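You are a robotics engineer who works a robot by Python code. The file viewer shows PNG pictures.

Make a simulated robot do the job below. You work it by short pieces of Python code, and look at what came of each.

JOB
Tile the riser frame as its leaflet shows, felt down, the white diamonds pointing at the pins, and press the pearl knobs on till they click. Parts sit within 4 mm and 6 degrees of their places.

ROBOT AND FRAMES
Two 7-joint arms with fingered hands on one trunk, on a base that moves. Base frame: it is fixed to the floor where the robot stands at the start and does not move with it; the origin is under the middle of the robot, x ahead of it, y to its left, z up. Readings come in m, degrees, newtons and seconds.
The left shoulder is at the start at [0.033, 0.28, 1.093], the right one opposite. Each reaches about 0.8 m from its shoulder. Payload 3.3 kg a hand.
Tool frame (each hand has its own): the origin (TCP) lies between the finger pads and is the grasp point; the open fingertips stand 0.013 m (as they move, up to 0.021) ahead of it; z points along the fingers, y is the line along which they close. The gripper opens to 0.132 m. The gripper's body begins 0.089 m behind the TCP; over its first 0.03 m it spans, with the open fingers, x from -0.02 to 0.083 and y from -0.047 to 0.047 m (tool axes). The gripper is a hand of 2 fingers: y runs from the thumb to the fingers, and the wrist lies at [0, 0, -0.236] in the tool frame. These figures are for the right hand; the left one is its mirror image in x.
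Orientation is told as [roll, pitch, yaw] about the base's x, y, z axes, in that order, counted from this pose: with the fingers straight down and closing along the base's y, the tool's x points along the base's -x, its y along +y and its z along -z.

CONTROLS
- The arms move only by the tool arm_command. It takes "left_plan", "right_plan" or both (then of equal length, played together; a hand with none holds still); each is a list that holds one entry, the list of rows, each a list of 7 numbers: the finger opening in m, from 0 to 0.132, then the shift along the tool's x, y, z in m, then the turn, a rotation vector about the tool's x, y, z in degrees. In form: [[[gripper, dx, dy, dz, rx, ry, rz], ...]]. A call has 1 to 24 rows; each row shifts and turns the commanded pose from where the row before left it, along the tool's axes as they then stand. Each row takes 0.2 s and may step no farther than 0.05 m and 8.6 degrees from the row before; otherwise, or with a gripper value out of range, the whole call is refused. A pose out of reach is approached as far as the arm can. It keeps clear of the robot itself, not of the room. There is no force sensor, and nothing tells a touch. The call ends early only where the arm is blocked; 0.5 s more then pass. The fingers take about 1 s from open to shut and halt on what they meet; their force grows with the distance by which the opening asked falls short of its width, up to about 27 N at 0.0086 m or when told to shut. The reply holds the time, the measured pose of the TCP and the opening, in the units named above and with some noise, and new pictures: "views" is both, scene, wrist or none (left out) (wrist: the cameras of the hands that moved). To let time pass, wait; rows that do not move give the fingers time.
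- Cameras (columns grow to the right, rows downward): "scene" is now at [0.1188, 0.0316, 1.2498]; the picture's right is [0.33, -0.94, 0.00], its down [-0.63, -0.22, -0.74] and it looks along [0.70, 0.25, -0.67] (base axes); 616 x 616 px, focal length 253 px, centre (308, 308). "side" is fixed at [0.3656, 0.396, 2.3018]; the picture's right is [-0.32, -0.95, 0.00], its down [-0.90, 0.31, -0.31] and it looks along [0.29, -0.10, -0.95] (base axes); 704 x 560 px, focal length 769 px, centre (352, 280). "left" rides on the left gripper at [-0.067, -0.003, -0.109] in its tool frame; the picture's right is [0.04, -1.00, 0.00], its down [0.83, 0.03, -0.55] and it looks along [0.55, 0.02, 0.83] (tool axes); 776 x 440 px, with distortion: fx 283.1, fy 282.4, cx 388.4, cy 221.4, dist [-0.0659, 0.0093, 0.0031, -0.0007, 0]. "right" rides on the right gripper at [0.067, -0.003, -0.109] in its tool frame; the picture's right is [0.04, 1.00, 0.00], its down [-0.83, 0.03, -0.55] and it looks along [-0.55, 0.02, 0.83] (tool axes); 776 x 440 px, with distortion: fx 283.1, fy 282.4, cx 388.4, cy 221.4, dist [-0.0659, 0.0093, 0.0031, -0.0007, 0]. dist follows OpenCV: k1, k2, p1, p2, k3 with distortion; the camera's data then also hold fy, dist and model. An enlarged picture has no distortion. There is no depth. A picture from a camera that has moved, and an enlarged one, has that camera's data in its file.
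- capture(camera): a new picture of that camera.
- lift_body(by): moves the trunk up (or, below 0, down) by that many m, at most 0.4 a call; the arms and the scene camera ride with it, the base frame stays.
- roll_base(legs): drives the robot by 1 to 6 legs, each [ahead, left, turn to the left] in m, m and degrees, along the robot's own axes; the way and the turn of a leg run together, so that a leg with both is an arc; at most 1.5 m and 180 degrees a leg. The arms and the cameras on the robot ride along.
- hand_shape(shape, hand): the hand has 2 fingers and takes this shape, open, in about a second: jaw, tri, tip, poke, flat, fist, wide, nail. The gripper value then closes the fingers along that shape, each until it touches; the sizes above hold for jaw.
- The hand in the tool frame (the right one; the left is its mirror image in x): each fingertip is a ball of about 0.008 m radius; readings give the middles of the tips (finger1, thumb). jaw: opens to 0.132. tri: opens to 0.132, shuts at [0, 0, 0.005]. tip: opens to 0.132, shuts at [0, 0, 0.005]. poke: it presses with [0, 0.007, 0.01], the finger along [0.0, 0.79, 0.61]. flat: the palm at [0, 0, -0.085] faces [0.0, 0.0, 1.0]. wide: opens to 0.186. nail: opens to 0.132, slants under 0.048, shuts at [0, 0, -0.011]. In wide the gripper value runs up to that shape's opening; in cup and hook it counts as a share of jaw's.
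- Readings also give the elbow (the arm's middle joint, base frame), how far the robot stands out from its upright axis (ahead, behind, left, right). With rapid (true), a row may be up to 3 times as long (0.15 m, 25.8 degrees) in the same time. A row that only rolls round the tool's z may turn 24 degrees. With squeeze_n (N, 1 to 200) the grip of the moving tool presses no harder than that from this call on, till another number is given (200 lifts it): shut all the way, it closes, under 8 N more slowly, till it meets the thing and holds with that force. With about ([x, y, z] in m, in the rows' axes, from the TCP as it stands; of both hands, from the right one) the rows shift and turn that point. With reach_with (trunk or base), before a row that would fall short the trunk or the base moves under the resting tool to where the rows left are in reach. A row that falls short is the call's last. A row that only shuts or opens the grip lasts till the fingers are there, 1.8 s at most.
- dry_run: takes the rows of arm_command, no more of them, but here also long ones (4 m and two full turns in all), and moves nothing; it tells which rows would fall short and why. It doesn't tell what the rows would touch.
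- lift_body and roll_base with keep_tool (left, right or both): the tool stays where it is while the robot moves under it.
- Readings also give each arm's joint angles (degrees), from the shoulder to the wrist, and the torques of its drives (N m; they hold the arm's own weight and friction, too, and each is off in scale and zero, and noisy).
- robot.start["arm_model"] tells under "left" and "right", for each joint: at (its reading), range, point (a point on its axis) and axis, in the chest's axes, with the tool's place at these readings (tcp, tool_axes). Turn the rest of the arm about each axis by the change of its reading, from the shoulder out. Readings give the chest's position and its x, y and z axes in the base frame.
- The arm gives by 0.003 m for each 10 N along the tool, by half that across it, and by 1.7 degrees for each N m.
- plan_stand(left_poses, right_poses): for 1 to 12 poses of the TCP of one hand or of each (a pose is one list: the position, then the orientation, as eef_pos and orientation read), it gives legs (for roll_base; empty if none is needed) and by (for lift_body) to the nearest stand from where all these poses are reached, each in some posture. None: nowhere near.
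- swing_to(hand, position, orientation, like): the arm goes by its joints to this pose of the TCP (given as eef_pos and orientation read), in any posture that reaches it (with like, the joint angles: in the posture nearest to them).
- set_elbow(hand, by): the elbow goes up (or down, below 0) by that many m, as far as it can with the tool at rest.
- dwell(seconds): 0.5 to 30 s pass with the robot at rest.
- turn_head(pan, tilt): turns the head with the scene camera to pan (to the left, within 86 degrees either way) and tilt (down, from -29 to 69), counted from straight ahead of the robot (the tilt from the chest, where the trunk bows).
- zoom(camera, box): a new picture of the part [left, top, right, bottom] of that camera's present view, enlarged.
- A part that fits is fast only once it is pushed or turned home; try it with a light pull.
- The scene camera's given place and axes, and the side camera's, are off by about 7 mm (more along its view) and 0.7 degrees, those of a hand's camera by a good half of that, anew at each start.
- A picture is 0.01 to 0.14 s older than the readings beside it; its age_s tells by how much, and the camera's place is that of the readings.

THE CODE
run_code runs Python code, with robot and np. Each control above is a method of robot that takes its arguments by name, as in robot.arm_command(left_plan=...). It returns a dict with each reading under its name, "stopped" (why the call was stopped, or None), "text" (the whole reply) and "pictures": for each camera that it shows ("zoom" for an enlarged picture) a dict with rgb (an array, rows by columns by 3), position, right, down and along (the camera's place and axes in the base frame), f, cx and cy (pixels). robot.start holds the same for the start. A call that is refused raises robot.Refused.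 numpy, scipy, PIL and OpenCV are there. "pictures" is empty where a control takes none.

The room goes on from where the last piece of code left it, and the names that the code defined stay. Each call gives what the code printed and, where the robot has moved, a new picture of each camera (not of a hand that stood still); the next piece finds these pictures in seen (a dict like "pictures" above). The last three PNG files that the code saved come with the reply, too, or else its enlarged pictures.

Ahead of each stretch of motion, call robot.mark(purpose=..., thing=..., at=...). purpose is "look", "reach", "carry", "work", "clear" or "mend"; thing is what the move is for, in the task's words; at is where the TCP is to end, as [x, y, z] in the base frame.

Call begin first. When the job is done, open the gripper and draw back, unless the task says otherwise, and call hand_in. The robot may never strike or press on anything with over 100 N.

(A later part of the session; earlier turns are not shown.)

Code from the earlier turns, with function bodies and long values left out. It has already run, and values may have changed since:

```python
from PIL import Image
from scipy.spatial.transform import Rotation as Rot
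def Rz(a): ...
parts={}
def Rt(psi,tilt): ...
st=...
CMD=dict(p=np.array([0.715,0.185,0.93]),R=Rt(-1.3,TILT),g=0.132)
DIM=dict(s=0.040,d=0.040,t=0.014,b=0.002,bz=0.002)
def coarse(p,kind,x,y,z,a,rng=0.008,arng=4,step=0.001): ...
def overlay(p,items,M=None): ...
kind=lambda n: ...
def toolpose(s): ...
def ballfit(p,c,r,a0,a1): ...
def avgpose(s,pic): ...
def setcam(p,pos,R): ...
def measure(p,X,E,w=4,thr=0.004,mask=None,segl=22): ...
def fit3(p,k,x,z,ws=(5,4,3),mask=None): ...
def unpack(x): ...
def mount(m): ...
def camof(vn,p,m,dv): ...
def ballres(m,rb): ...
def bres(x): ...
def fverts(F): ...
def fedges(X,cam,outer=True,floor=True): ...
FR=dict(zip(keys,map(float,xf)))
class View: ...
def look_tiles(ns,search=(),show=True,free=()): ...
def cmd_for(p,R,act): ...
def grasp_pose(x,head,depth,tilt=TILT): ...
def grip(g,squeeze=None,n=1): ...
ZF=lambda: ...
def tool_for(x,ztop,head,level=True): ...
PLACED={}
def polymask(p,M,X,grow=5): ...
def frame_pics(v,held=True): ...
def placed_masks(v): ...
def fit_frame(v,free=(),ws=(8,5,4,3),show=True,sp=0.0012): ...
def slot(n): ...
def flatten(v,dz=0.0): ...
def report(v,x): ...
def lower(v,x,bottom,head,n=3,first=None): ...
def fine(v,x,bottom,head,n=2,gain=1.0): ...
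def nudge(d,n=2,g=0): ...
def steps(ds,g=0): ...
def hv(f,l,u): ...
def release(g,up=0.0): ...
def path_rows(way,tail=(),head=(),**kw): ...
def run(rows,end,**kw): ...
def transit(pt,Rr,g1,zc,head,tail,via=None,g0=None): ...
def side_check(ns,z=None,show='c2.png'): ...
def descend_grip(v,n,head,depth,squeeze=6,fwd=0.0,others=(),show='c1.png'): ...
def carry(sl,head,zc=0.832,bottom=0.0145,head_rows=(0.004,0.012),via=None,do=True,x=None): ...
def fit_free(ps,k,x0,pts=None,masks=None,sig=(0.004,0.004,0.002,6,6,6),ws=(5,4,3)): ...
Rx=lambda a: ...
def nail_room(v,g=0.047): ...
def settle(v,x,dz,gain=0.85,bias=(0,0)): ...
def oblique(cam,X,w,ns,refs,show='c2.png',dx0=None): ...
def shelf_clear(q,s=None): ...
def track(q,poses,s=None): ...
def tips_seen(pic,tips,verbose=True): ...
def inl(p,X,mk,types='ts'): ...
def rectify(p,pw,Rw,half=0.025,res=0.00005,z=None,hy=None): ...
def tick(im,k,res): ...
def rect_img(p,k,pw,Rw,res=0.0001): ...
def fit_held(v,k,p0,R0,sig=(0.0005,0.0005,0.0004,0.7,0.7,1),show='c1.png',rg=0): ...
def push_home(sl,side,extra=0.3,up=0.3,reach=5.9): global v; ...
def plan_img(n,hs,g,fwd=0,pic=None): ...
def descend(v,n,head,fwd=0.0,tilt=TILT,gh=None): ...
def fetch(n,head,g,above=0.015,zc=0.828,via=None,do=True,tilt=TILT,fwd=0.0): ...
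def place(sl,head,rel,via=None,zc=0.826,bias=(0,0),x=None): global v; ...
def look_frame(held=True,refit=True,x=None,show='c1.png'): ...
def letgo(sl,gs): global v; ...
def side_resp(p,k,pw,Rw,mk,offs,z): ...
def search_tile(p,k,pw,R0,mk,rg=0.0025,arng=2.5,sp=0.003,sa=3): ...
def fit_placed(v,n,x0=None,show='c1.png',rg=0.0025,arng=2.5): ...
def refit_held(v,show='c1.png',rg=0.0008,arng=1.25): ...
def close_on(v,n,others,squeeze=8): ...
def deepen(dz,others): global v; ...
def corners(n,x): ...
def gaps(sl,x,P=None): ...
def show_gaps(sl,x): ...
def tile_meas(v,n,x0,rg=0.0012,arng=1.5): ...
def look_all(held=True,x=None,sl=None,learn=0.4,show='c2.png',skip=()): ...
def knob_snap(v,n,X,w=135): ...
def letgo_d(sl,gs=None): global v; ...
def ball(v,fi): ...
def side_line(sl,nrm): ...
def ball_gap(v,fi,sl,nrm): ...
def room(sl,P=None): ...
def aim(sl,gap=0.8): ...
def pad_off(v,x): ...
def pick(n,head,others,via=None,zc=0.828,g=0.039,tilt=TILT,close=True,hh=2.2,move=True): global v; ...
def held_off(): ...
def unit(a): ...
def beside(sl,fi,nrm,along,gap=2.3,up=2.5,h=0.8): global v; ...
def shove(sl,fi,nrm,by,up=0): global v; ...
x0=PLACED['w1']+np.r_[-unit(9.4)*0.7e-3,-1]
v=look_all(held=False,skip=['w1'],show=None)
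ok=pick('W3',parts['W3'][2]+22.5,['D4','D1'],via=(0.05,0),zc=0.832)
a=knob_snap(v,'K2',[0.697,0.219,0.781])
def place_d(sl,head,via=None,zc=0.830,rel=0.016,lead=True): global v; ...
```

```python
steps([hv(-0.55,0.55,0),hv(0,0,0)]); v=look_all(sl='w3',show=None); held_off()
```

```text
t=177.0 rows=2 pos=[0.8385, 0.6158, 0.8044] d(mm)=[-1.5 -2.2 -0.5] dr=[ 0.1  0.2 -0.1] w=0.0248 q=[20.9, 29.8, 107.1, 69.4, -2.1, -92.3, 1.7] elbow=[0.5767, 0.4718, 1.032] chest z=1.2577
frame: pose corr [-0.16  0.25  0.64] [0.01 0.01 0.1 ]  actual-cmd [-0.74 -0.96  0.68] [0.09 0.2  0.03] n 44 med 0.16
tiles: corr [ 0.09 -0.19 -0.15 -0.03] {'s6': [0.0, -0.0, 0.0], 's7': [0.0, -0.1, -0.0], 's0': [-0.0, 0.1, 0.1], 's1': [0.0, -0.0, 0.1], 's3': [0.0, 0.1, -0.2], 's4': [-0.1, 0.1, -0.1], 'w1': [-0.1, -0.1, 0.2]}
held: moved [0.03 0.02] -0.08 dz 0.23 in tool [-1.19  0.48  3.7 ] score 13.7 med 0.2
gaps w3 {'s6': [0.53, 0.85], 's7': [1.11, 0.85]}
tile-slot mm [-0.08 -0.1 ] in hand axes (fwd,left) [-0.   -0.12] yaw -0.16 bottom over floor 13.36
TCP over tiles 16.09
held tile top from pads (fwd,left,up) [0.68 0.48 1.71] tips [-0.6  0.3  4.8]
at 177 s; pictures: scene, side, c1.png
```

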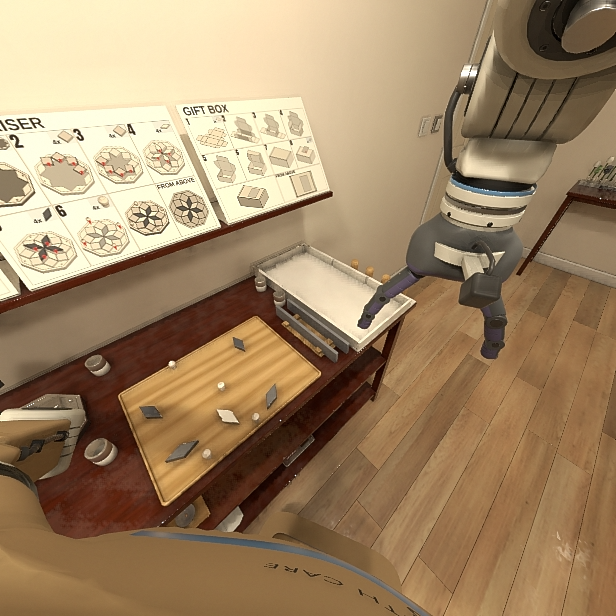

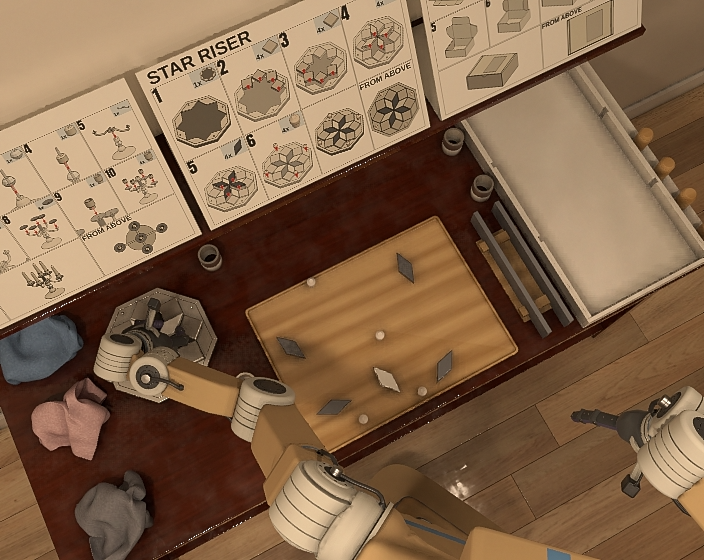

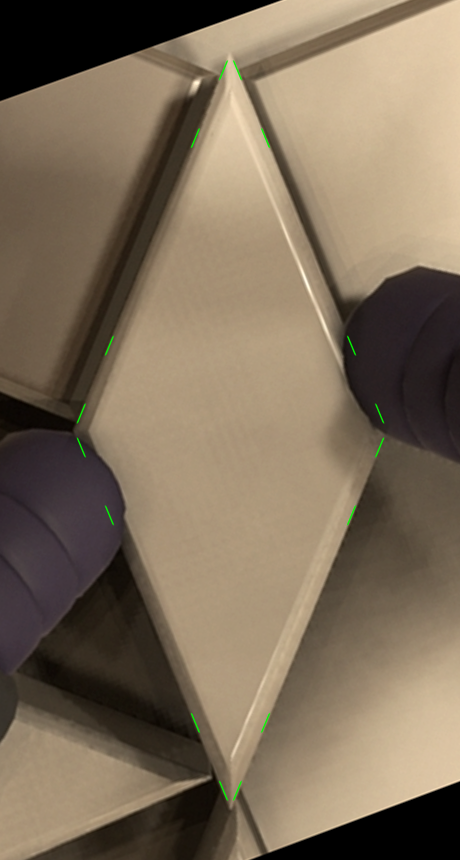

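```python
letgo_d('w3')
for d in ['d0','d1','d2','d3']: print(d,room(d))
```

```text
t=178.1 rows=3 pos=[0.8385, 0.6157, 0.8044] d(mm)=[-1.5 -2.3 -0.5] dr=[ 0.1  0.2 -0.1] w=0.0294 q=[20.9, 29.8, 107.1, 69.4, -2.1, -92.3, 1.7] elbow=[0.5767, 0.4718, 1.032] chest z=1.2577
[[0.0001, 0.0232, 0.0059], [0.0003, -0.0245, 0.0054]]
frame: pose corr [-0.18  0.34  0.74] [0.01 0.01 0.1 ]  actual-cmd [-0.75 -0.95  0.79] [0.1  0.2  0.04] n 43 med 0.18
tiles: corr [ 0.08 -0.18 -0.19 -0.03] {'s6': [-0.0, 0.0, 0.1], 's7': [0.1, -0.0, 0.3], 's0': [-0.1, 0.1, 0.2], 's1': [-0.0, -0.1, 0.2], 's3': [0.0, 0.0, -0.1], 's4': [-0.1, 0.1, 0.0], 'w1': [-0.1, -0.1, 0.1]}
TCP over tiles 16.15
w3 off (radial,ccw) mm [-0.57  0.04] yaw 0.4 seen [6, 5, 6, 6] score 14.5 med 0.58
moved on release (fwd,left) [-0.5  0.4]
gaps w3 {'s6': [0.85, 1.83], 's7': [0.64, 1.01]}
d0 {'s2-w0': [2.49, 2.61], 's1-w1': [2.96, 3.12]}
d1 {'s4-w1': [0.69, 0.47], 's3-w2': [1.99, 2.17]}
d2 {'s6-w2': [1.81, 2.51], 's5-w3': [1.36, 1.59]}
d3 {'s0-w3': [1.98, 2.12], 's7-w0': [1.99, 2.61]}
at 178 s; pictures: scene, left, side, c2.png, c1.png
```

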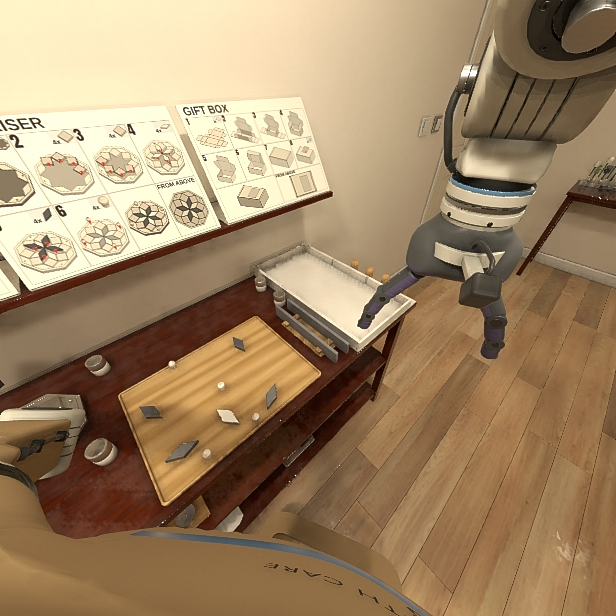

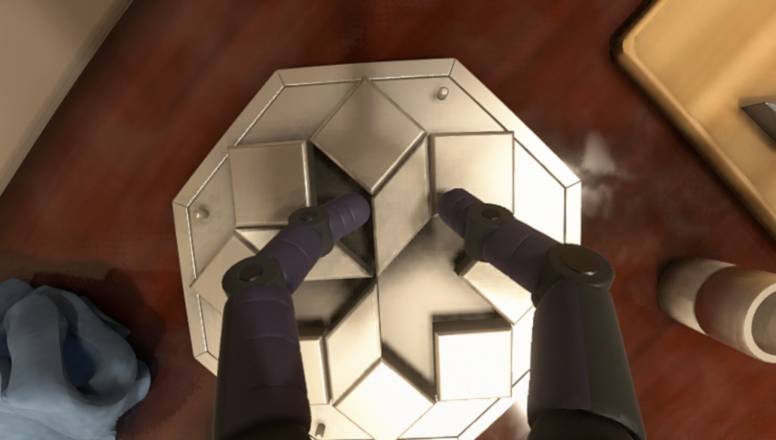

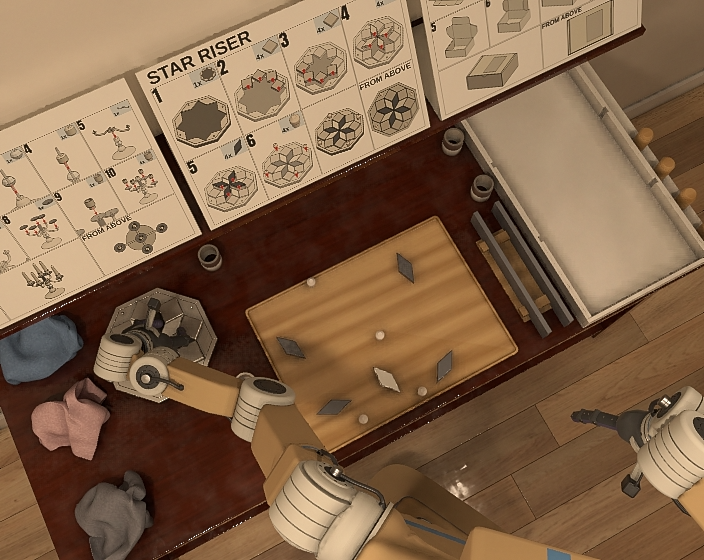

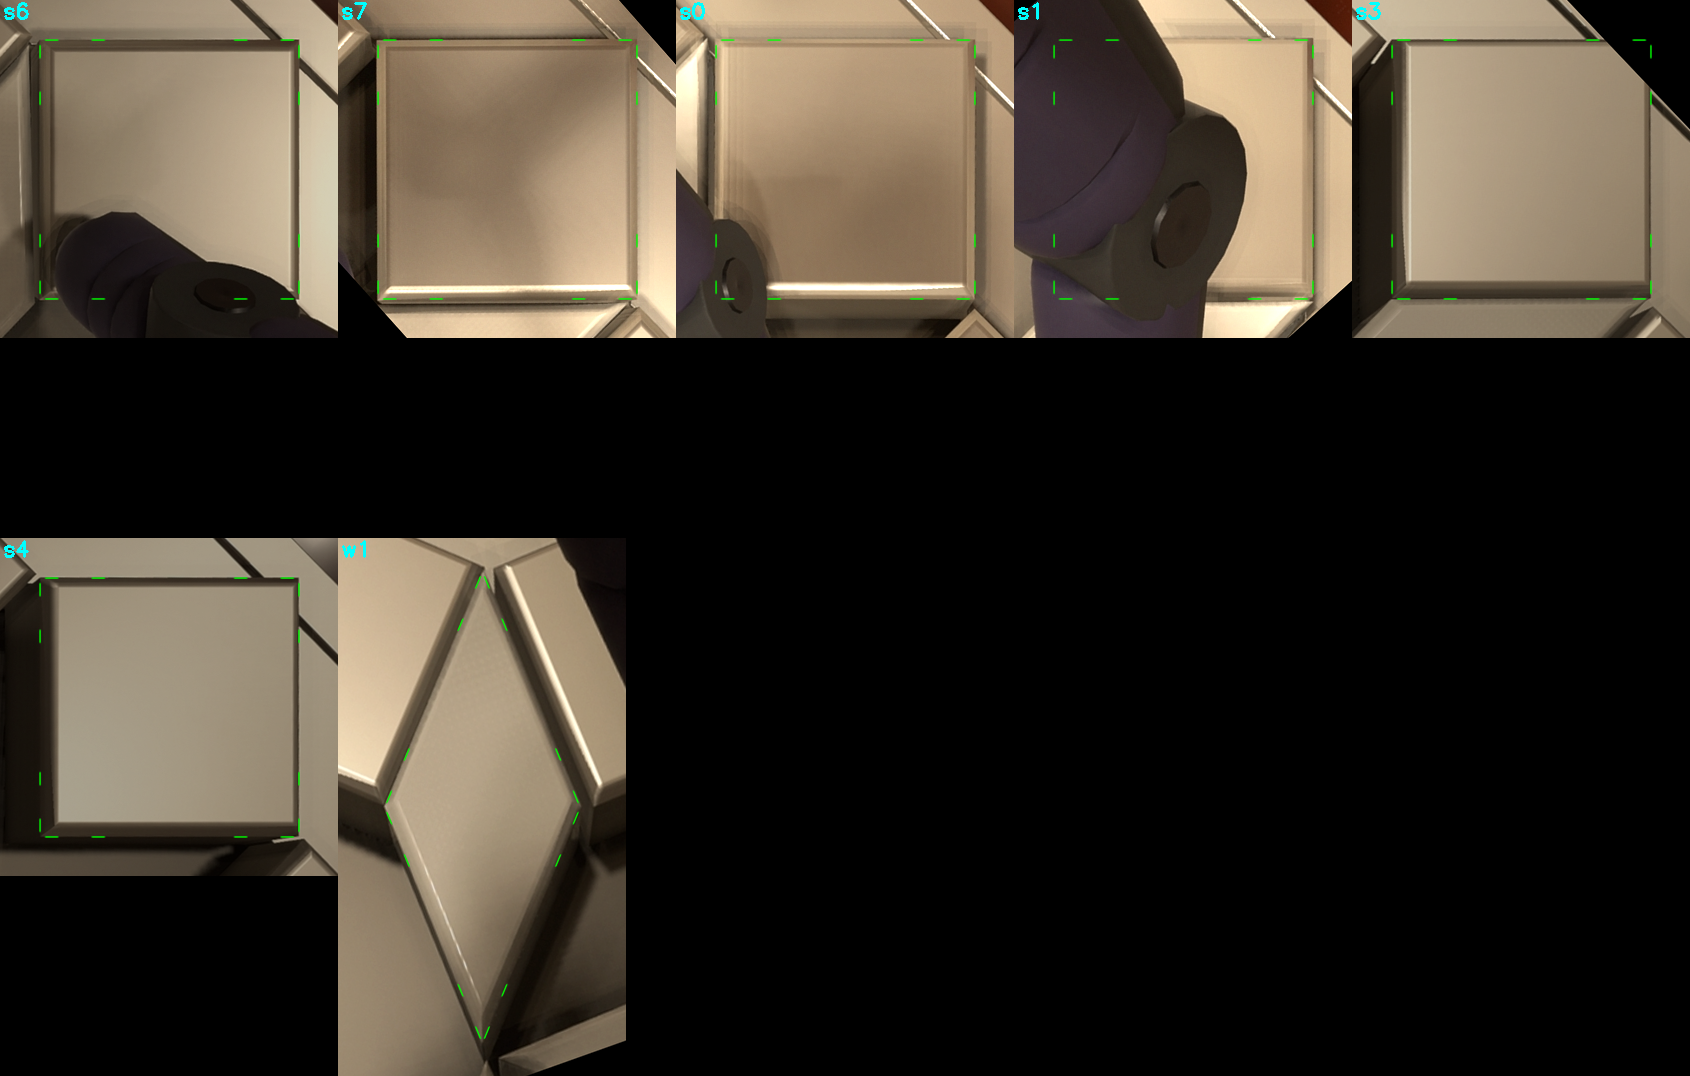

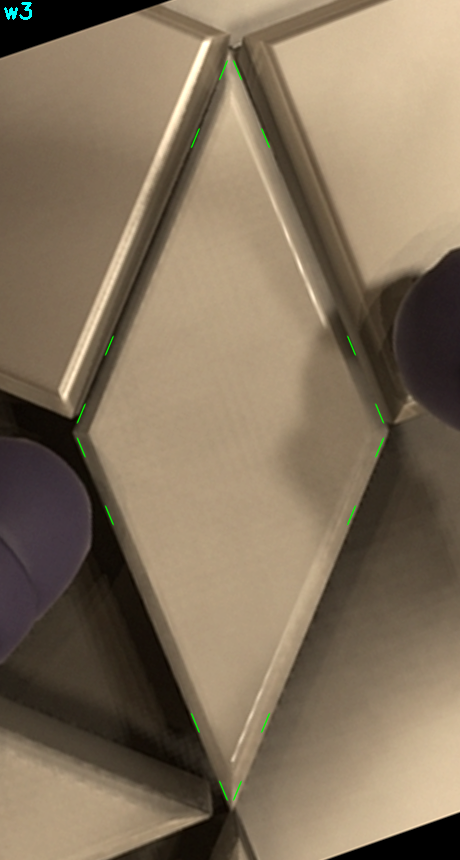

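```python
THING='second white diamond'
nrm=unit(234.4); m,n,e=side_line('w1',nrm); e=e*np.sign(e@(np.array([FR['x'],FR['y']])-m)); g=0.004
tb=np.r_[m+n*(0.0075+0.0024)+e*(-0.0204+0.0105),ZF()+DIM['t']+0.0010]; R=Rt(9,28); pt=tb-R@np.array([0,g/2+0.0076,0.0049])
print(pt,((tb[:2]-[FR['x'],FR['y']])@Rz(9.4)[:2,:2]*1e3).round(1))
rows,end=transit(pt-np.array([-0.0006,-0.0003,0.0005]),R,g,0.814,(0.003,),(-0.008,-0.004))
robot.mark(purpose='work',thing=THING,at=list(map(float,pt)))
run(rows,end)
v=look_all(held=False,show=None); gp=ball_gap(v,0,'w1',nrm); show_gaps('w1',PLACED['w1']); print(st['left_fingertips'])
```

```text
[0.788  0.65   0.7947] [-30.1  15.7]
t=180.7 rows=11 pos=[0.7886, 0.6499, 0.7949] d(mm)=[-0.  -0.4  0.7] dr=[-0.   0.2 -0.3] w=0.0044 q=[20.7, 12.3, 103.4, 92.7, 12.7, -79.3, 30.7] elbow=[0.527, 0.4109, 0.9933] chest z=1.2576
frame: pose corr [ 0.05 -0.2  -0.26] [-0.    0.01  0.04]  actual-cmd [-0.49 -0.43 -0.01] [-0.06  0.23 -0.2 ] n 35 med 0.13
tiles: corr [ 0.09 -0.07 -0.14  0.01] {'s6': [-0.1, 0.1, 0.2], 's1': [0.5, 0.3, 0.2], 's2': [-0.1, 0.1, 0.1], 's4': [-0.0, -0.1, 0.2], 's5': [0.1, 0.0, -0.1], 'w0': [0.0, -0.0, 0.1], 'w1': [0.1, -0.2, -0.1], 'w3': [-0.1, 0.1, 0.1]}
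TCP over tiles 4.68
ball over top 0.34 gap to side 2.49 along side -9.7
gaps w1 {'s2': [1.97, 1.61], 's3': [-0.04, 0.22]}
[[0.0007, 0.0087, 0.005], [-0.0001, -0.0098, 0.0051]]
at 181 s; pictures: scene, left, side, 1207_zoom.png, 1208_zoom.png, 1209_zoom.png
```

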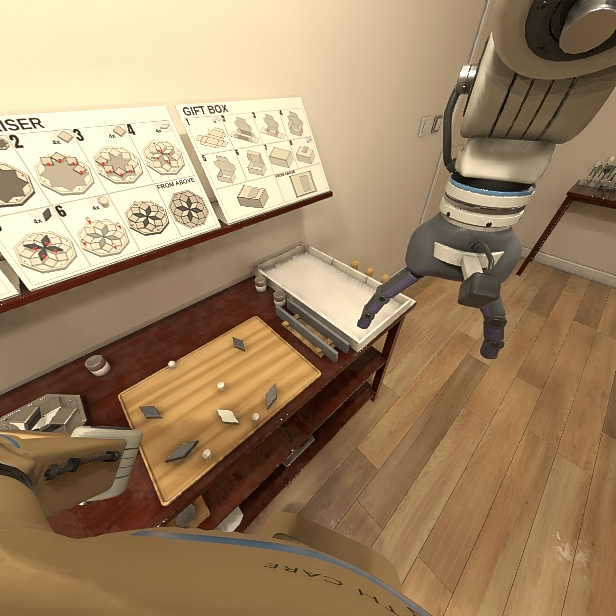

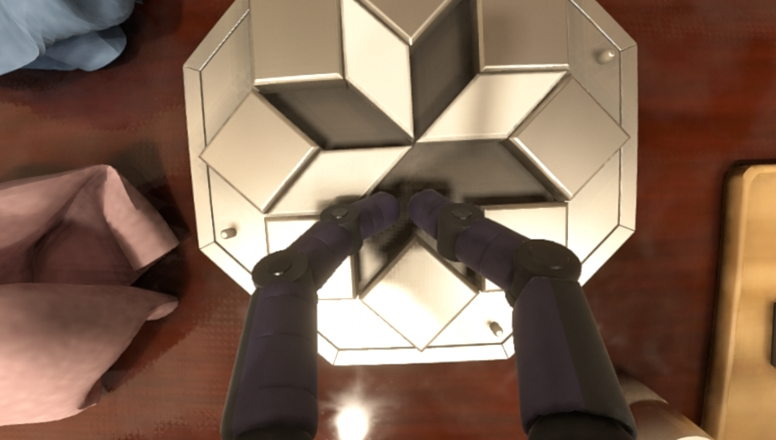

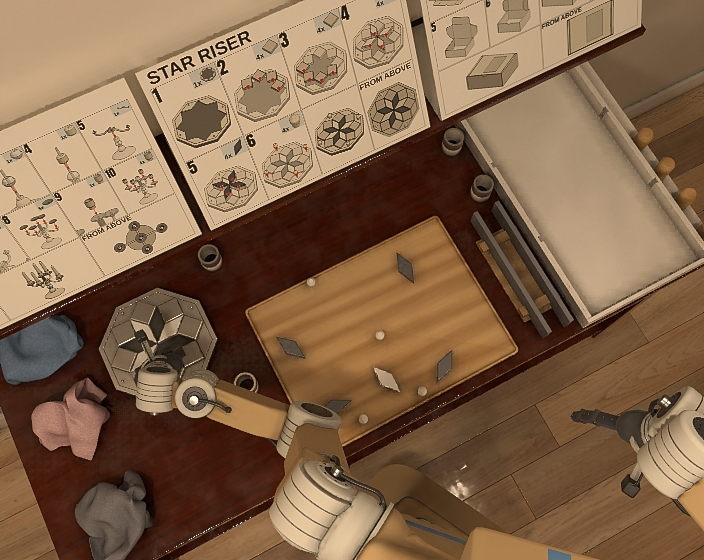

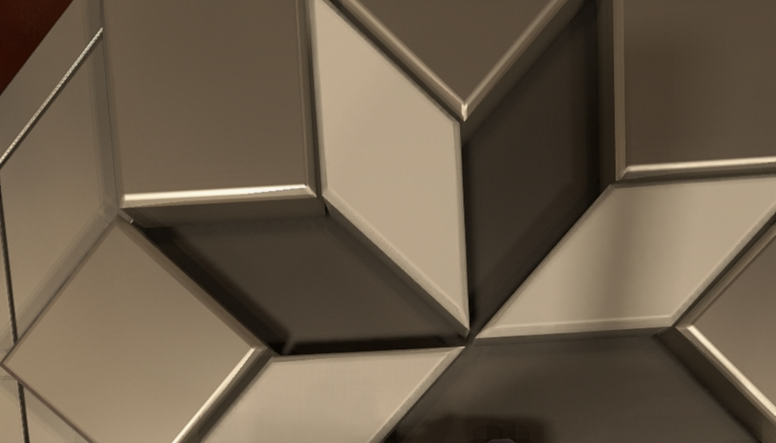

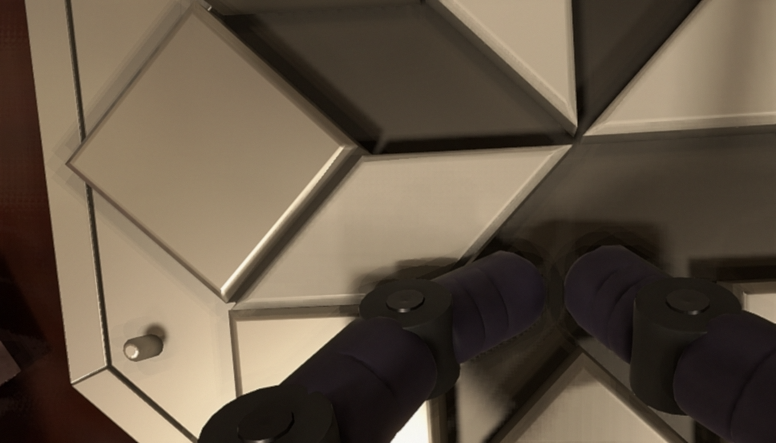

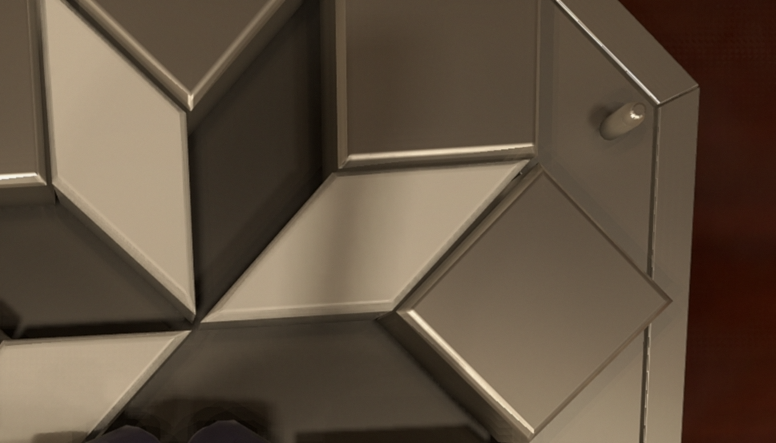

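```python
d=4.3
steps([np.r_[-n*d*0.55,0.2],np.r_[-n*d*0.3,0],np.r_[-n*d*0.15,0]],g=CMD['g'])
x0=PLACED['w1']+np.r_[-n*0.6e-3,0]; v=look_all(held=False,skip=['w1'],show=None); PLACED['w1'],_=fit_placed(v,'w1',x0); show_gaps('w1',PLACED['w1']); ball_gap(v,0,'w1',nrm); print(st['left_fingertips'])
for d in ['d0','d1','d2','d3']: print(d,room(d))
x=aim('w2'); print(((x-slot('w2'))*[1e3,1e3,1]).round(2)); show_gaps('w2',x); print([room(d,{**PLACED,'w2':x}) for d in ('d1','d2')])
```

```text
t=181.7 rows=3 pos=[0.79, 0.6536, 0.7946] d(mm)=[-1.1 -0.2  0.2] dr=[-0.   0.2 -0.3] w=0.003 q=[20.5, 12.9, 103.4, 91.9, 12.8, -79.3, 30.7] elbow=[0.5255, 0.4143, 0.9966] chest z=1.2576
frame: pose corr [-0.01 -0.96  0.16] [-0.01  0.01  0.06]  actual-cmd [-0.77 -1.26  0.33] [-0.03  0.25 -0.21] n 38 med 0.2
tiles: corr [ 0.06 -0.12 -0.19  0.01] {'s6': [-0.1, 0.0, 0.4], 's7': [0.5, 0.1, 0.4], 's1': [-0.1, 0.0, 0.2], 's2': [0.1, 0.2, 0.1], 's4': [-0.0, -0.1, -0.2], 's5': [0.1, -0.1, 0.5], 'w0': [0.0, -0.1, 0.0], 'w3': [-0.1, 0.1, 0.0]}
TCP over tiles 5.17
w1 off (radial,ccw) mm [ 0.38 -0.65] yaw 2.19 seen [2, 3, 6, 6] score 13.3 med 0.35
gaps w1 {'s2': [0.07, 1.18], 's3': [0.17, 1.91]}
ball over top 0.83 gap to side 1.11 along side -10.6
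[[0.0007, 0.0087, 0.005], [0.0, -0.011, 0.005]]
d0 {'s2-w0': [2.57, 2.69], 's1-w1': [0.28, 1.86]}
d1 {'s4-w1': [2.23, 3.49], 's3-w2': [1.99, 2.17]}
d2 {'s6-w2': [1.81, 2.41], 's5-w3': [1.27, 1.51]}
d3 {'s0-w3': [1.99, 2.15], 's7-w0': [1.95, 2.55]}
[0.87 0.89 0.18]
gaps w2 {'s4': [0.89, 0.71], 's5': [0.77, 0.83]}
[{'s4-w1': [2.23, 3.49], 's3-w2': [1.14, 1.45]}, {'s6-w2': [1.6, 2.33], 's5-w3': [1.27, 1.51]}]
at 182 s; pictures: scene, side, c1.png
```

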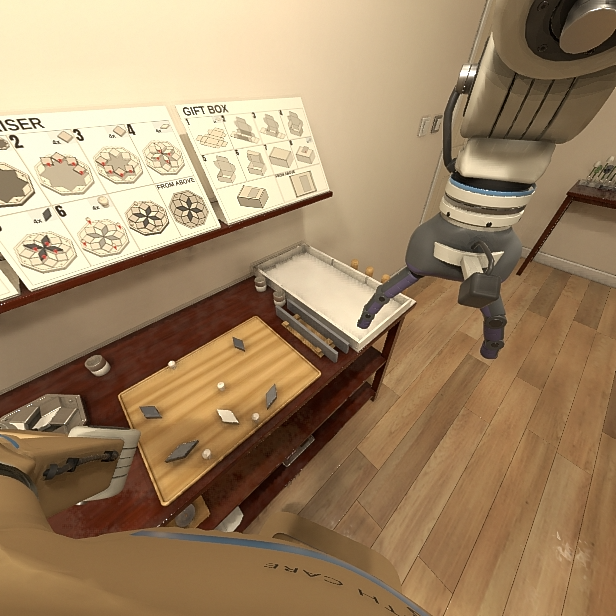

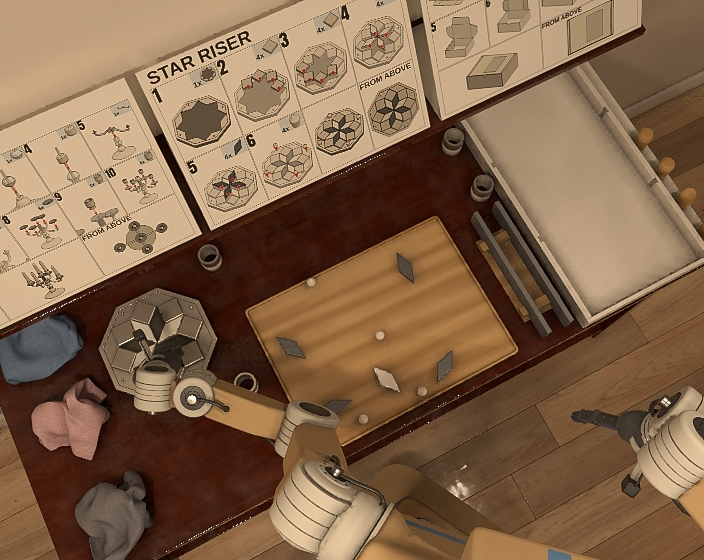

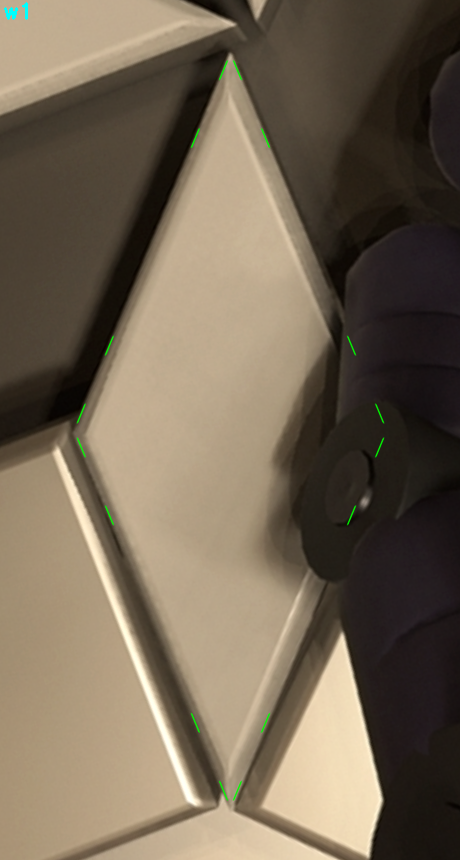

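```python
THING='fourth white diamond'
print(fetch('W4',parts['W4'][2]-22.5,0.039,zc=0.832,via=(0.07,0),do=False))
ok=pick('W4',parts['W4'][2]-22.5,['D4','D3'],via=(0.07,0),zc=0.832)
print(ok)
```

```text
('every row is in reach', 18)
t=186.3 rows=17 pos=[0.6049, 0.2343, 0.7957] d(mm)=[-0.6  0.2 -0.2] dr=[-0.   0.2 -0.1] w=0.0378 q=[31.5, 41.2, -90.8, 115.7, 58.7, -105.9, 171.8] elbow=[0.6084, 0.4355, 1.0572] chest z=1.2581
pose corr [-0.73  1.04 -1.03] [ 0.01  0.01 -0.11]  actual-cmd [-2.11  1.37 -1.4 ] [ 0.01  0.26 -0.22]
  W4 [ 0.6063  0.2351 27.759 ] vs map [-0.83  0.2   0.14] n 56 med 0.34
  D4 [  0.5968   0.1151 -44.2378] vs map [ 0.85  0.06 -0.03] n 56 med 0.42
  D3 [  0.5875   0.3516 -86.7057] vs map [-0.2  -0.24 -0.03] n 70 med 0.44
t=187.4 rows=3 pos=[0.605, 0.2337, 0.7824] d(mm)=[-1.3  0.1 -0.2] dr=[-0.   0.2 -0.1] w=0.0378 q=[29.0, 39.6, -88.8, 112.3, 60.4, -103.5, 168.9] elbow=[0.5993, 0.4352, 1.0473] chest z=1.2581
pose corr [-0.01  0.   -1.11] [-0.02  0.   -0.01]  actual-cmd [-1.62  0.55 -1.13] [-0.03  0.24 -0.12]
  W4 [ 0.6067  0.2351 27.8394] vs map [ 0.36 -0.02  0.08] n 56 med 0.44
  D4 [  0.596    0.1152 -44.4585] vs map [ 0.07  0.16 -0.25] n 59 med 0.35
  D3 [  0.5876   0.3517 -86.6644] vs map [-0.07 -0.16  0.01] n 71 med 0.46
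tile from pads fwd,left -0.06 0.8 TCP over top 2.68
t=188.7 rows=1 pos=[0.605, 0.2338, 0.7824] d(mm)=[-1.3  0.2 -0.2] dr=[-0.   0.2 -0.1] w=0.0249 q=[28.9, 39.6, -88.9, 112.3, 60.4, -103.5, 168.9] elbow=[0.5993, 0.4352, 1.0473] chest z=1.2581
[[0.0006, 0.0181, 0.005], [-0.001, -0.0211, 0.0051]]
pose corr [-0.04  0.04 -0.99] [-0.02  0.   -0.01]  actual-cmd [-1.65  0.69 -1.06] [-0.04  0.24 -0.12]
  D4 [  0.596    0.115  -44.4045] vs map [ 0.06  0.02 -0.2 ] n 66 med 0.51
  D3 [  0.5877   0.3518 -86.6398] vs map [-0.05 -0.03  0.04] n 71 med 0.51
held: moved [-0.15 -1.28] 0.02 dz 0.2 in tool [-0.31 -0.59  3.27] score 13.1 med 0.38
TCP over top 2.75
held tile top from pads (fwd,left,up) [-0.3  -0.59  1.68] tips [-0.2 -1.5  5.1]
True
at 189 s; pictures: scene, left, side, c0.png, c1.png
```

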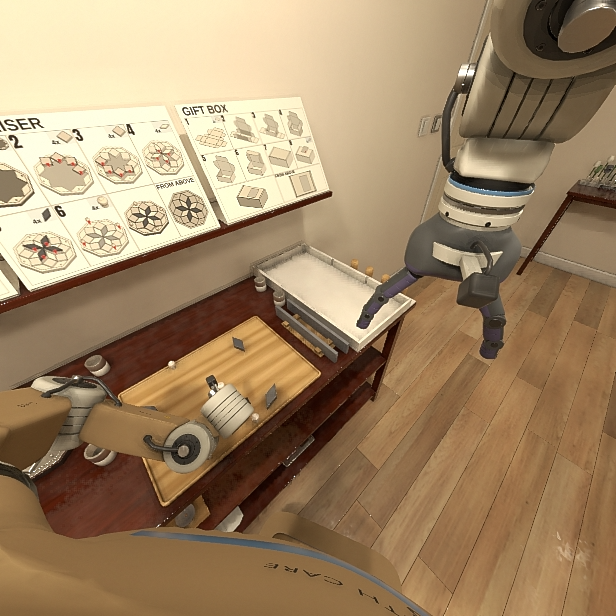

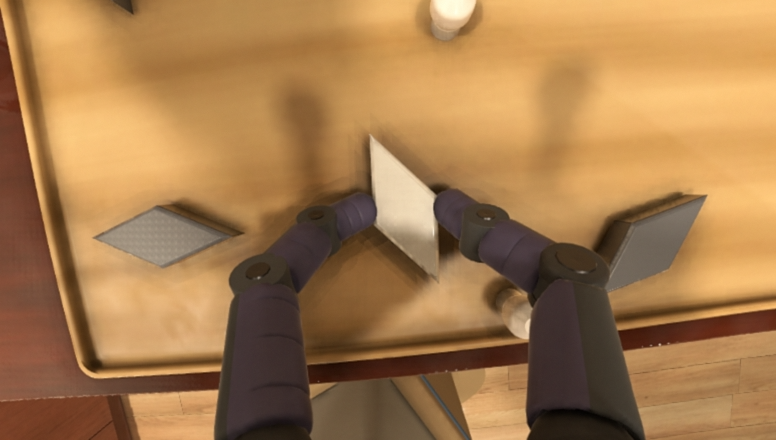

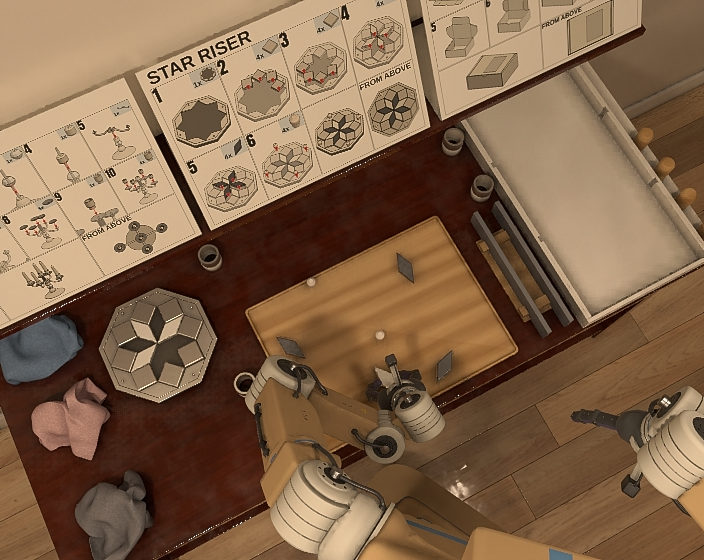

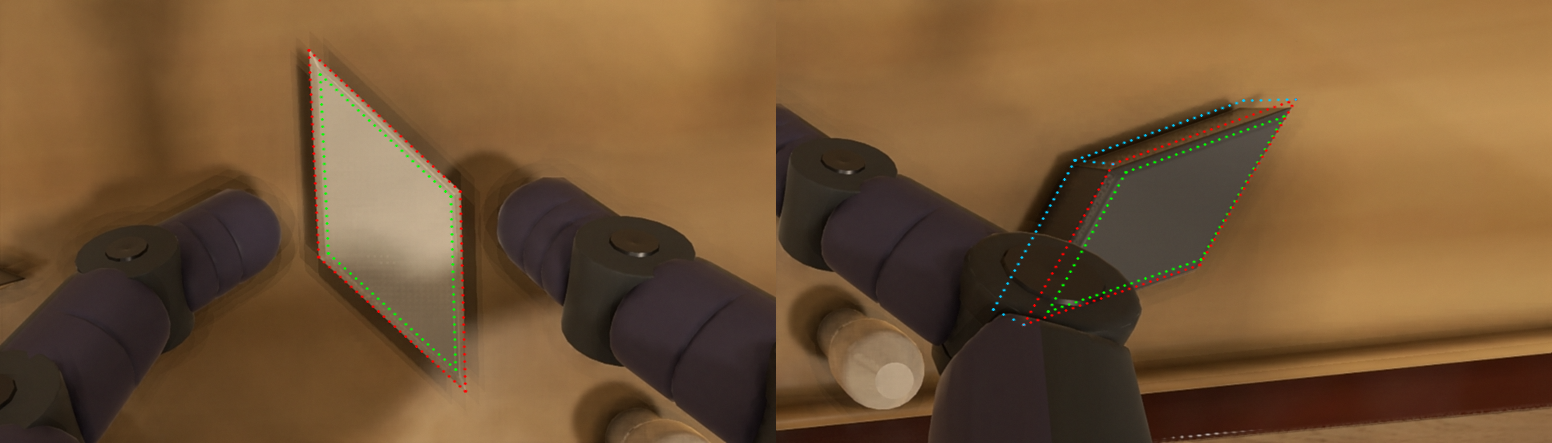

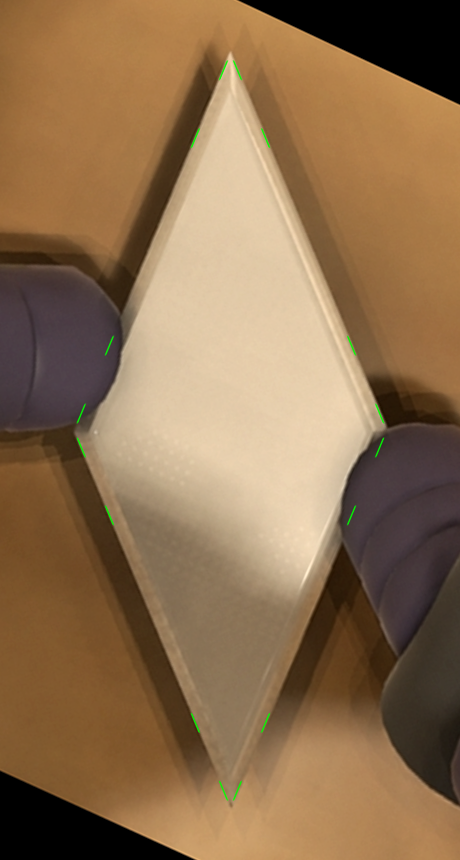

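```python
knob_snap(v,'K2',[0.697,0.219,0.781]); knob_snap(v,'K4',[0.563,0.177,0.781])
print(carry('w2',9,zc=0.832,via=(0.07,0),bottom=0.0178,do=False))
_aim=aim
def aim(sl,gap=None): return _aim(sl,gap or 0.55)
place_d('w2',9,via=(0.07,0),zc=0.832)
pw,Rw=v.held; x=np.r_[pw[:2],Rot.from_matrix(Rw).as_euler('xyz',degrees=True)[2]]; print([room(d,{**PLACED,'w2':x}) for d in ('d1','d2')])
```

```text
('every row is in reach', 16)
t=192.4 rows=16 pos=[0.785, 0.6289, 0.8083] d(mm)=[-1.5  0.2 -1.3] dr=[ 0.2  0.2 -0.2] w=0.024 q=[22.0, 11.4, 94.2, 97.1, 41.9, -81.3, 10.1] elbow=[0.5299, 0.4, 0.9942] chest z=1.2579
shelf [0.161 0.126]
frame: pose corr [ 0.21 -1.35  0.63] [-0.01  0.    0.02]  actual-cmd [-1.35 -0.99  0.23] [ 0.17  0.18 -0.18] n 42 med 0.13
tiles: corr [ 0.08  0.13 -0.1  -0.09] {'s6': [0.1, 0.1, -0.1], 's7': [0.5, -0.0, 0.3], 's1': [0.1, 0.1, -0.3], 's2': [0.1, 0.0, 0.1], 's3': [-0.1, 0.1, -0.3], 's4': [0.1, 0.2, -0.0], 'w0': [0.1, 0.1, 0.0], 'w1': [-0.5, -1.0, -0.8], 'w3': [-0.1, -0.1, -0.3]}
held: moved [ 0.66 -0.43] -0.2 dz 0.37 in tool [-0.83 -1.12  3.54] score 12.1 med 0.21
gaps w2 {'s4': [1.66, 1.14], 's5': [-1.01, -1.29]}
tile-slot mm [-0.13 -1.87] in hand axes (fwd,left) [-0.41 -1.83] yaw -0.48 bottom over floor 17.62
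TCP over tiles 20.38
held tile top from pads (fwd,left,up) [ 0.29 -1.12  1.68] tips [ 0.6 -1.6  4.6]
ask [0.1  1.31] -4.38 0.48
t=193.7 rows=3 pos=[0.7854, 0.6297, 0.8056] d(mm)=[-1.2 -0.2  0.3] dr=[ 0.1  0.3 -0.2] w=0.024 q=[22.9, 11.7, 95.6, 96.0, 41.0, -80.0, 9.8] elbow=[0.5317, 0.4005, 1.0] chest z=1.2579
frame: pose corr [ 0.51 -0.08 -0.25] [-0.    0.01  0.06]  actual-cmd [-1.18 -0.06 -0.21] [ 0.09  0.3  -0.17] n 40 med 0.19
tiles: corr [ 0.1  -0.07 -0.04 -0.03] {'s6': [-0.0, 0.2, 0.0], 's1': [0.0, 0.1, 0.1], 's2': [0.2, 0.2, 0.3], 's3': [-0.2, -0.0, -0.9], 's4': [0.0, 0.0, 0.0], 'w0': [0.1, 0.0, 0.0], 'w1': [-0.2, -1.0, -0.8], 'w3': [0.0, -0.1, -0.2]}
held: moved [0.06 0.07] -0.19 dz 0.37 in tool [-0.89 -1.06  3.57] score 12.7 med 0.14
gaps w2 {'s4': [0.71, 0.46], 's5': [0.77, 0.74]}
tile-slot mm [0.23 0.22] in hand axes (fwd,left) [0.27 0.18] yaw -0.11 bottom over floor 12.87
TCP over tiles 15.63
held tile top from pads (fwd,left,up) [ 0.36 -1.07  1.68] tips [ 0.6 -1.6  4.6]
expected shift -0.14
[{'s4-w1': [1.64, 2.55], 's3-w2': [1.25, 1.57]}, {'s6-w2': [1.76, 2.42], 's5-w3': [1.33, 1.46]}]
at 194 s; pictures: scene, left, side, c2.png, c1.png
```

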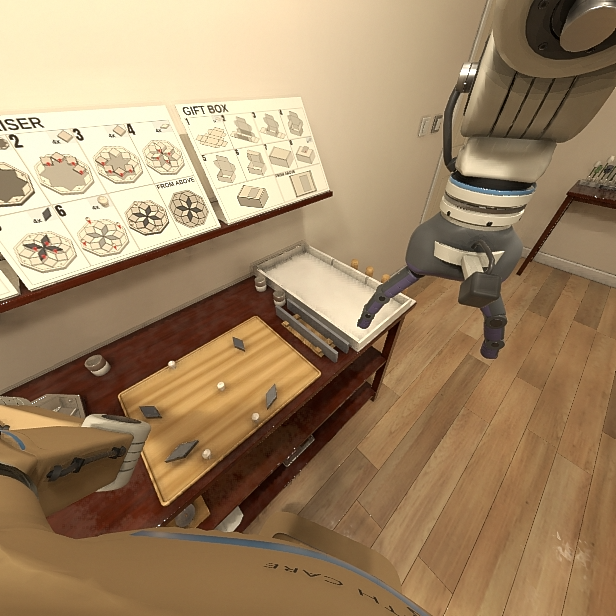

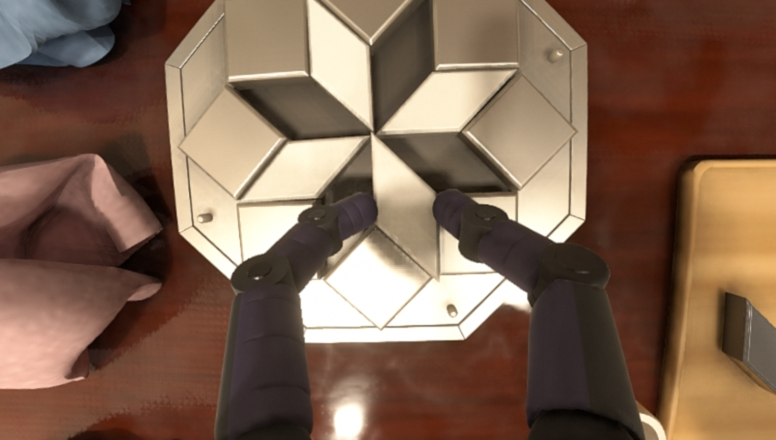

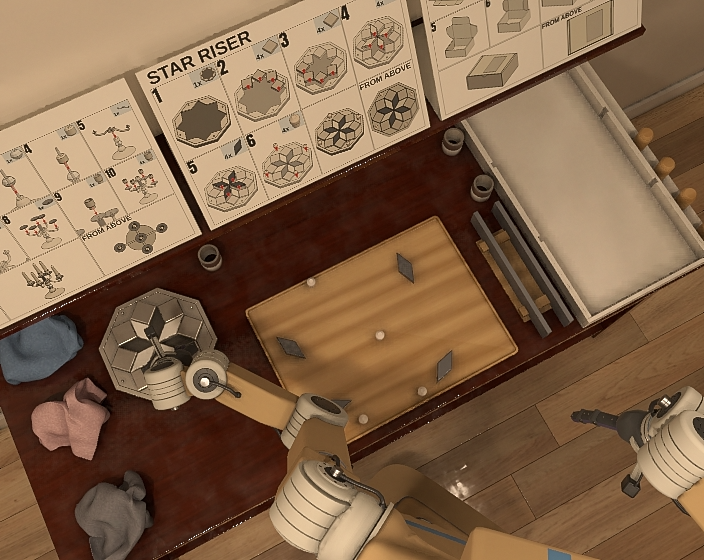

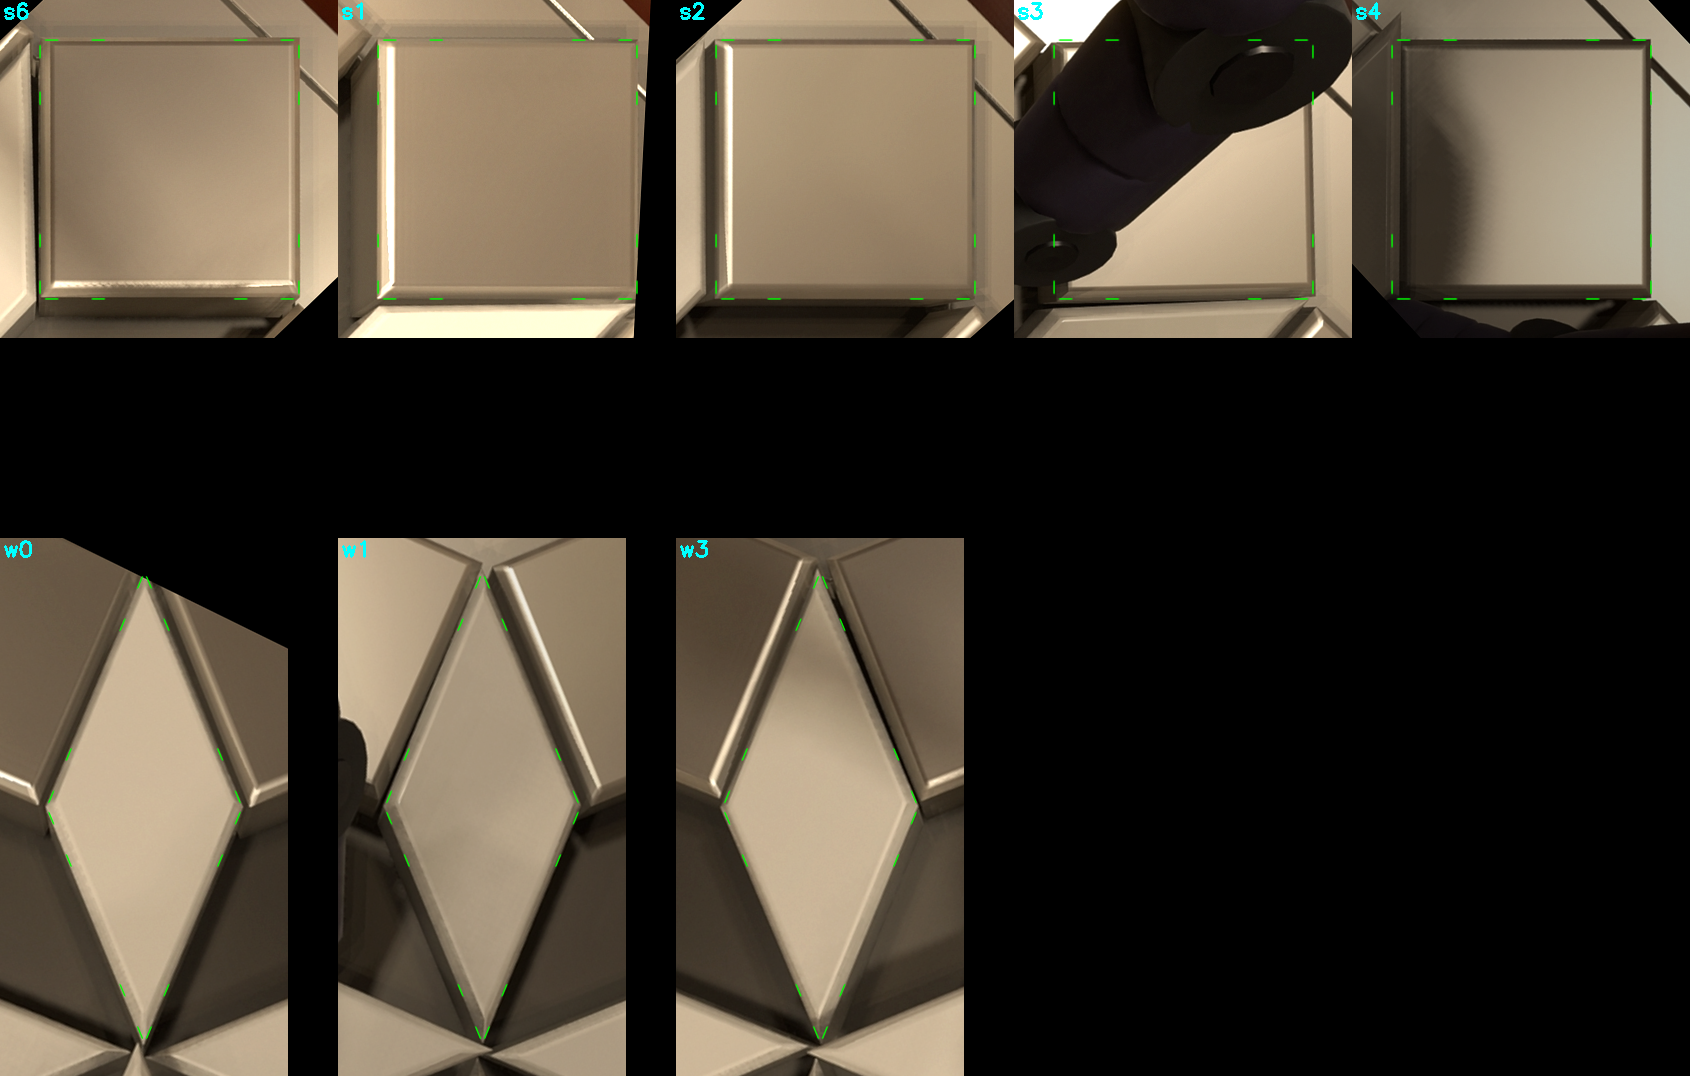

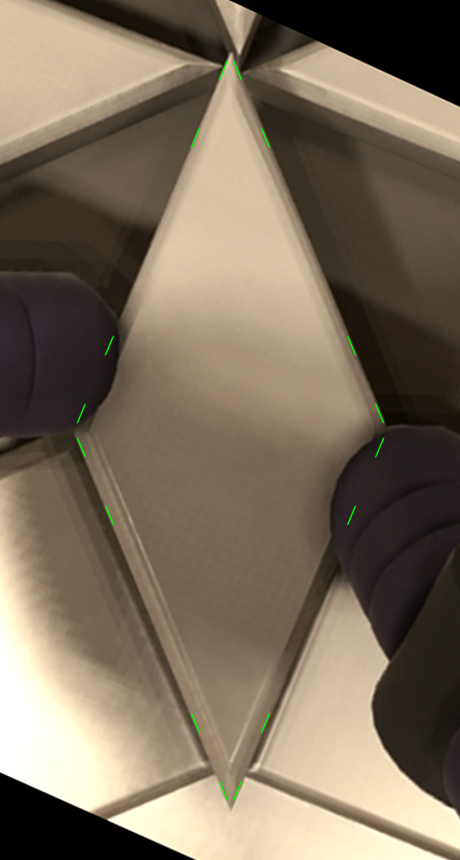

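```python
letgo_d('w2')
PLACED['w1'],im=fit_placed(v,'w1',PLACED['w1'],show='c0.png',rg=0.0015); show_gaps('w1',PLACED['w1'])
from scipy.optimize import linprog
def best_fit(sl,P=None):
    """the pose with the widest smallest gap, by a linear programme"""
    x0=slot(sl); f=lambda d:np.concatenate(list(gaps(sl,x0+d*[1e-3,1e-3,1],P).values())); g0=f(np.zeros(3)); J=np.array([f(e*0.2)-g0 for e in np.eye(3)]).T/0.2
    s=linprog([0,0,0,-1],A_ub=np.c_[-J,np.ones(len(g0))],b_ub=g0,bounds=[(-3,3)]*3+[(None,None)]); return s.x.round(2)
for d in ['d0','d1','d2','d3']: print(d,room(d),best_fit(d))
```

```text
t=194.7 rows=3 pos=[0.7854, 0.6297, 0.8057] d(mm)=[-1.2 -0.2  0.4] dr=[ 0.1  0.3 -0.2] w=0.029 q=[22.9, 11.7, 95.6, 96.0, 41.0, -80.0, 9.8] elbow=[0.5317, 0.4005, 1.0] chest z=1.2579
[[0.0007, 0.022, 0.0061], [-0.0012, -0.0242, 0.0039]]
frame: pose corr [ 0.46 -0.07 -0.26] [-0.    0.01  0.05]  actual-cmd [-1.17 -0.1  -0.12] [ 0.09  0.3  -0.18] n 38 med 0.21
tiles: corr [ 0.1  -0.04  0.03 -0.03] {'s6': [-0.0, 0.1, 0.0], 's1': [0.1, 0.1, -0.6], 's2': [-0.0, -0.0, 0.1], 's3': [0.1, 0.1, 0.1], 's4': [-0.0, 0.1, 0.1], 's5': [0.1, -0.7, -0.0], 'w0': [0.1, 0.1, -0.0], 'w1': [-0.1, -0.6, -0.5], 'w3': [0.0, -0.0, -0.2]}
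TCP over tiles 15.78
w2 off (radial,ccw) mm [-1.75 -0.49] yaw 0.77 seen [6, 6, 6, 6] score 14.7 med 0.41
moved on release (fwd,left) [0.78 0.46]
gaps w2 {'s4': [0.92, 1.13], 's5': [0.86, 1.34]}
w1 off (radial,ccw) mm [-0.44  0.28] yaw 1.2 seen [6, 6, 6, 6] score 16.7 med 0.44
gaps w1 {'s2': [1.47, 1.78], 's3': [0.19, 1.31]}
d0 {'s2-w0': [2.62, 2.66], 's1-w1': [1.47, 2.44]} [-0.09 -0.85  1.02  0.98]
d1 {'s4-w1': [1.12, 1.64], 's3-w2': [0.39, 1.2]} [0.23 0.31 0.73 0.38]
d2 {'s6-w2': [1.41, 2.58], 's5-w3': [1.38, 1.46]} [0.1  0.55 0.07 0.7 ]
d3 {'s0-w3': [2.06, 2.06], 's7-w0': [2.01, 2.58]} [ 0.17 -0.22  0.21  0.98]
at 195 s; pictures: scene, left, side, c2.png, c1.png, c0.png
```

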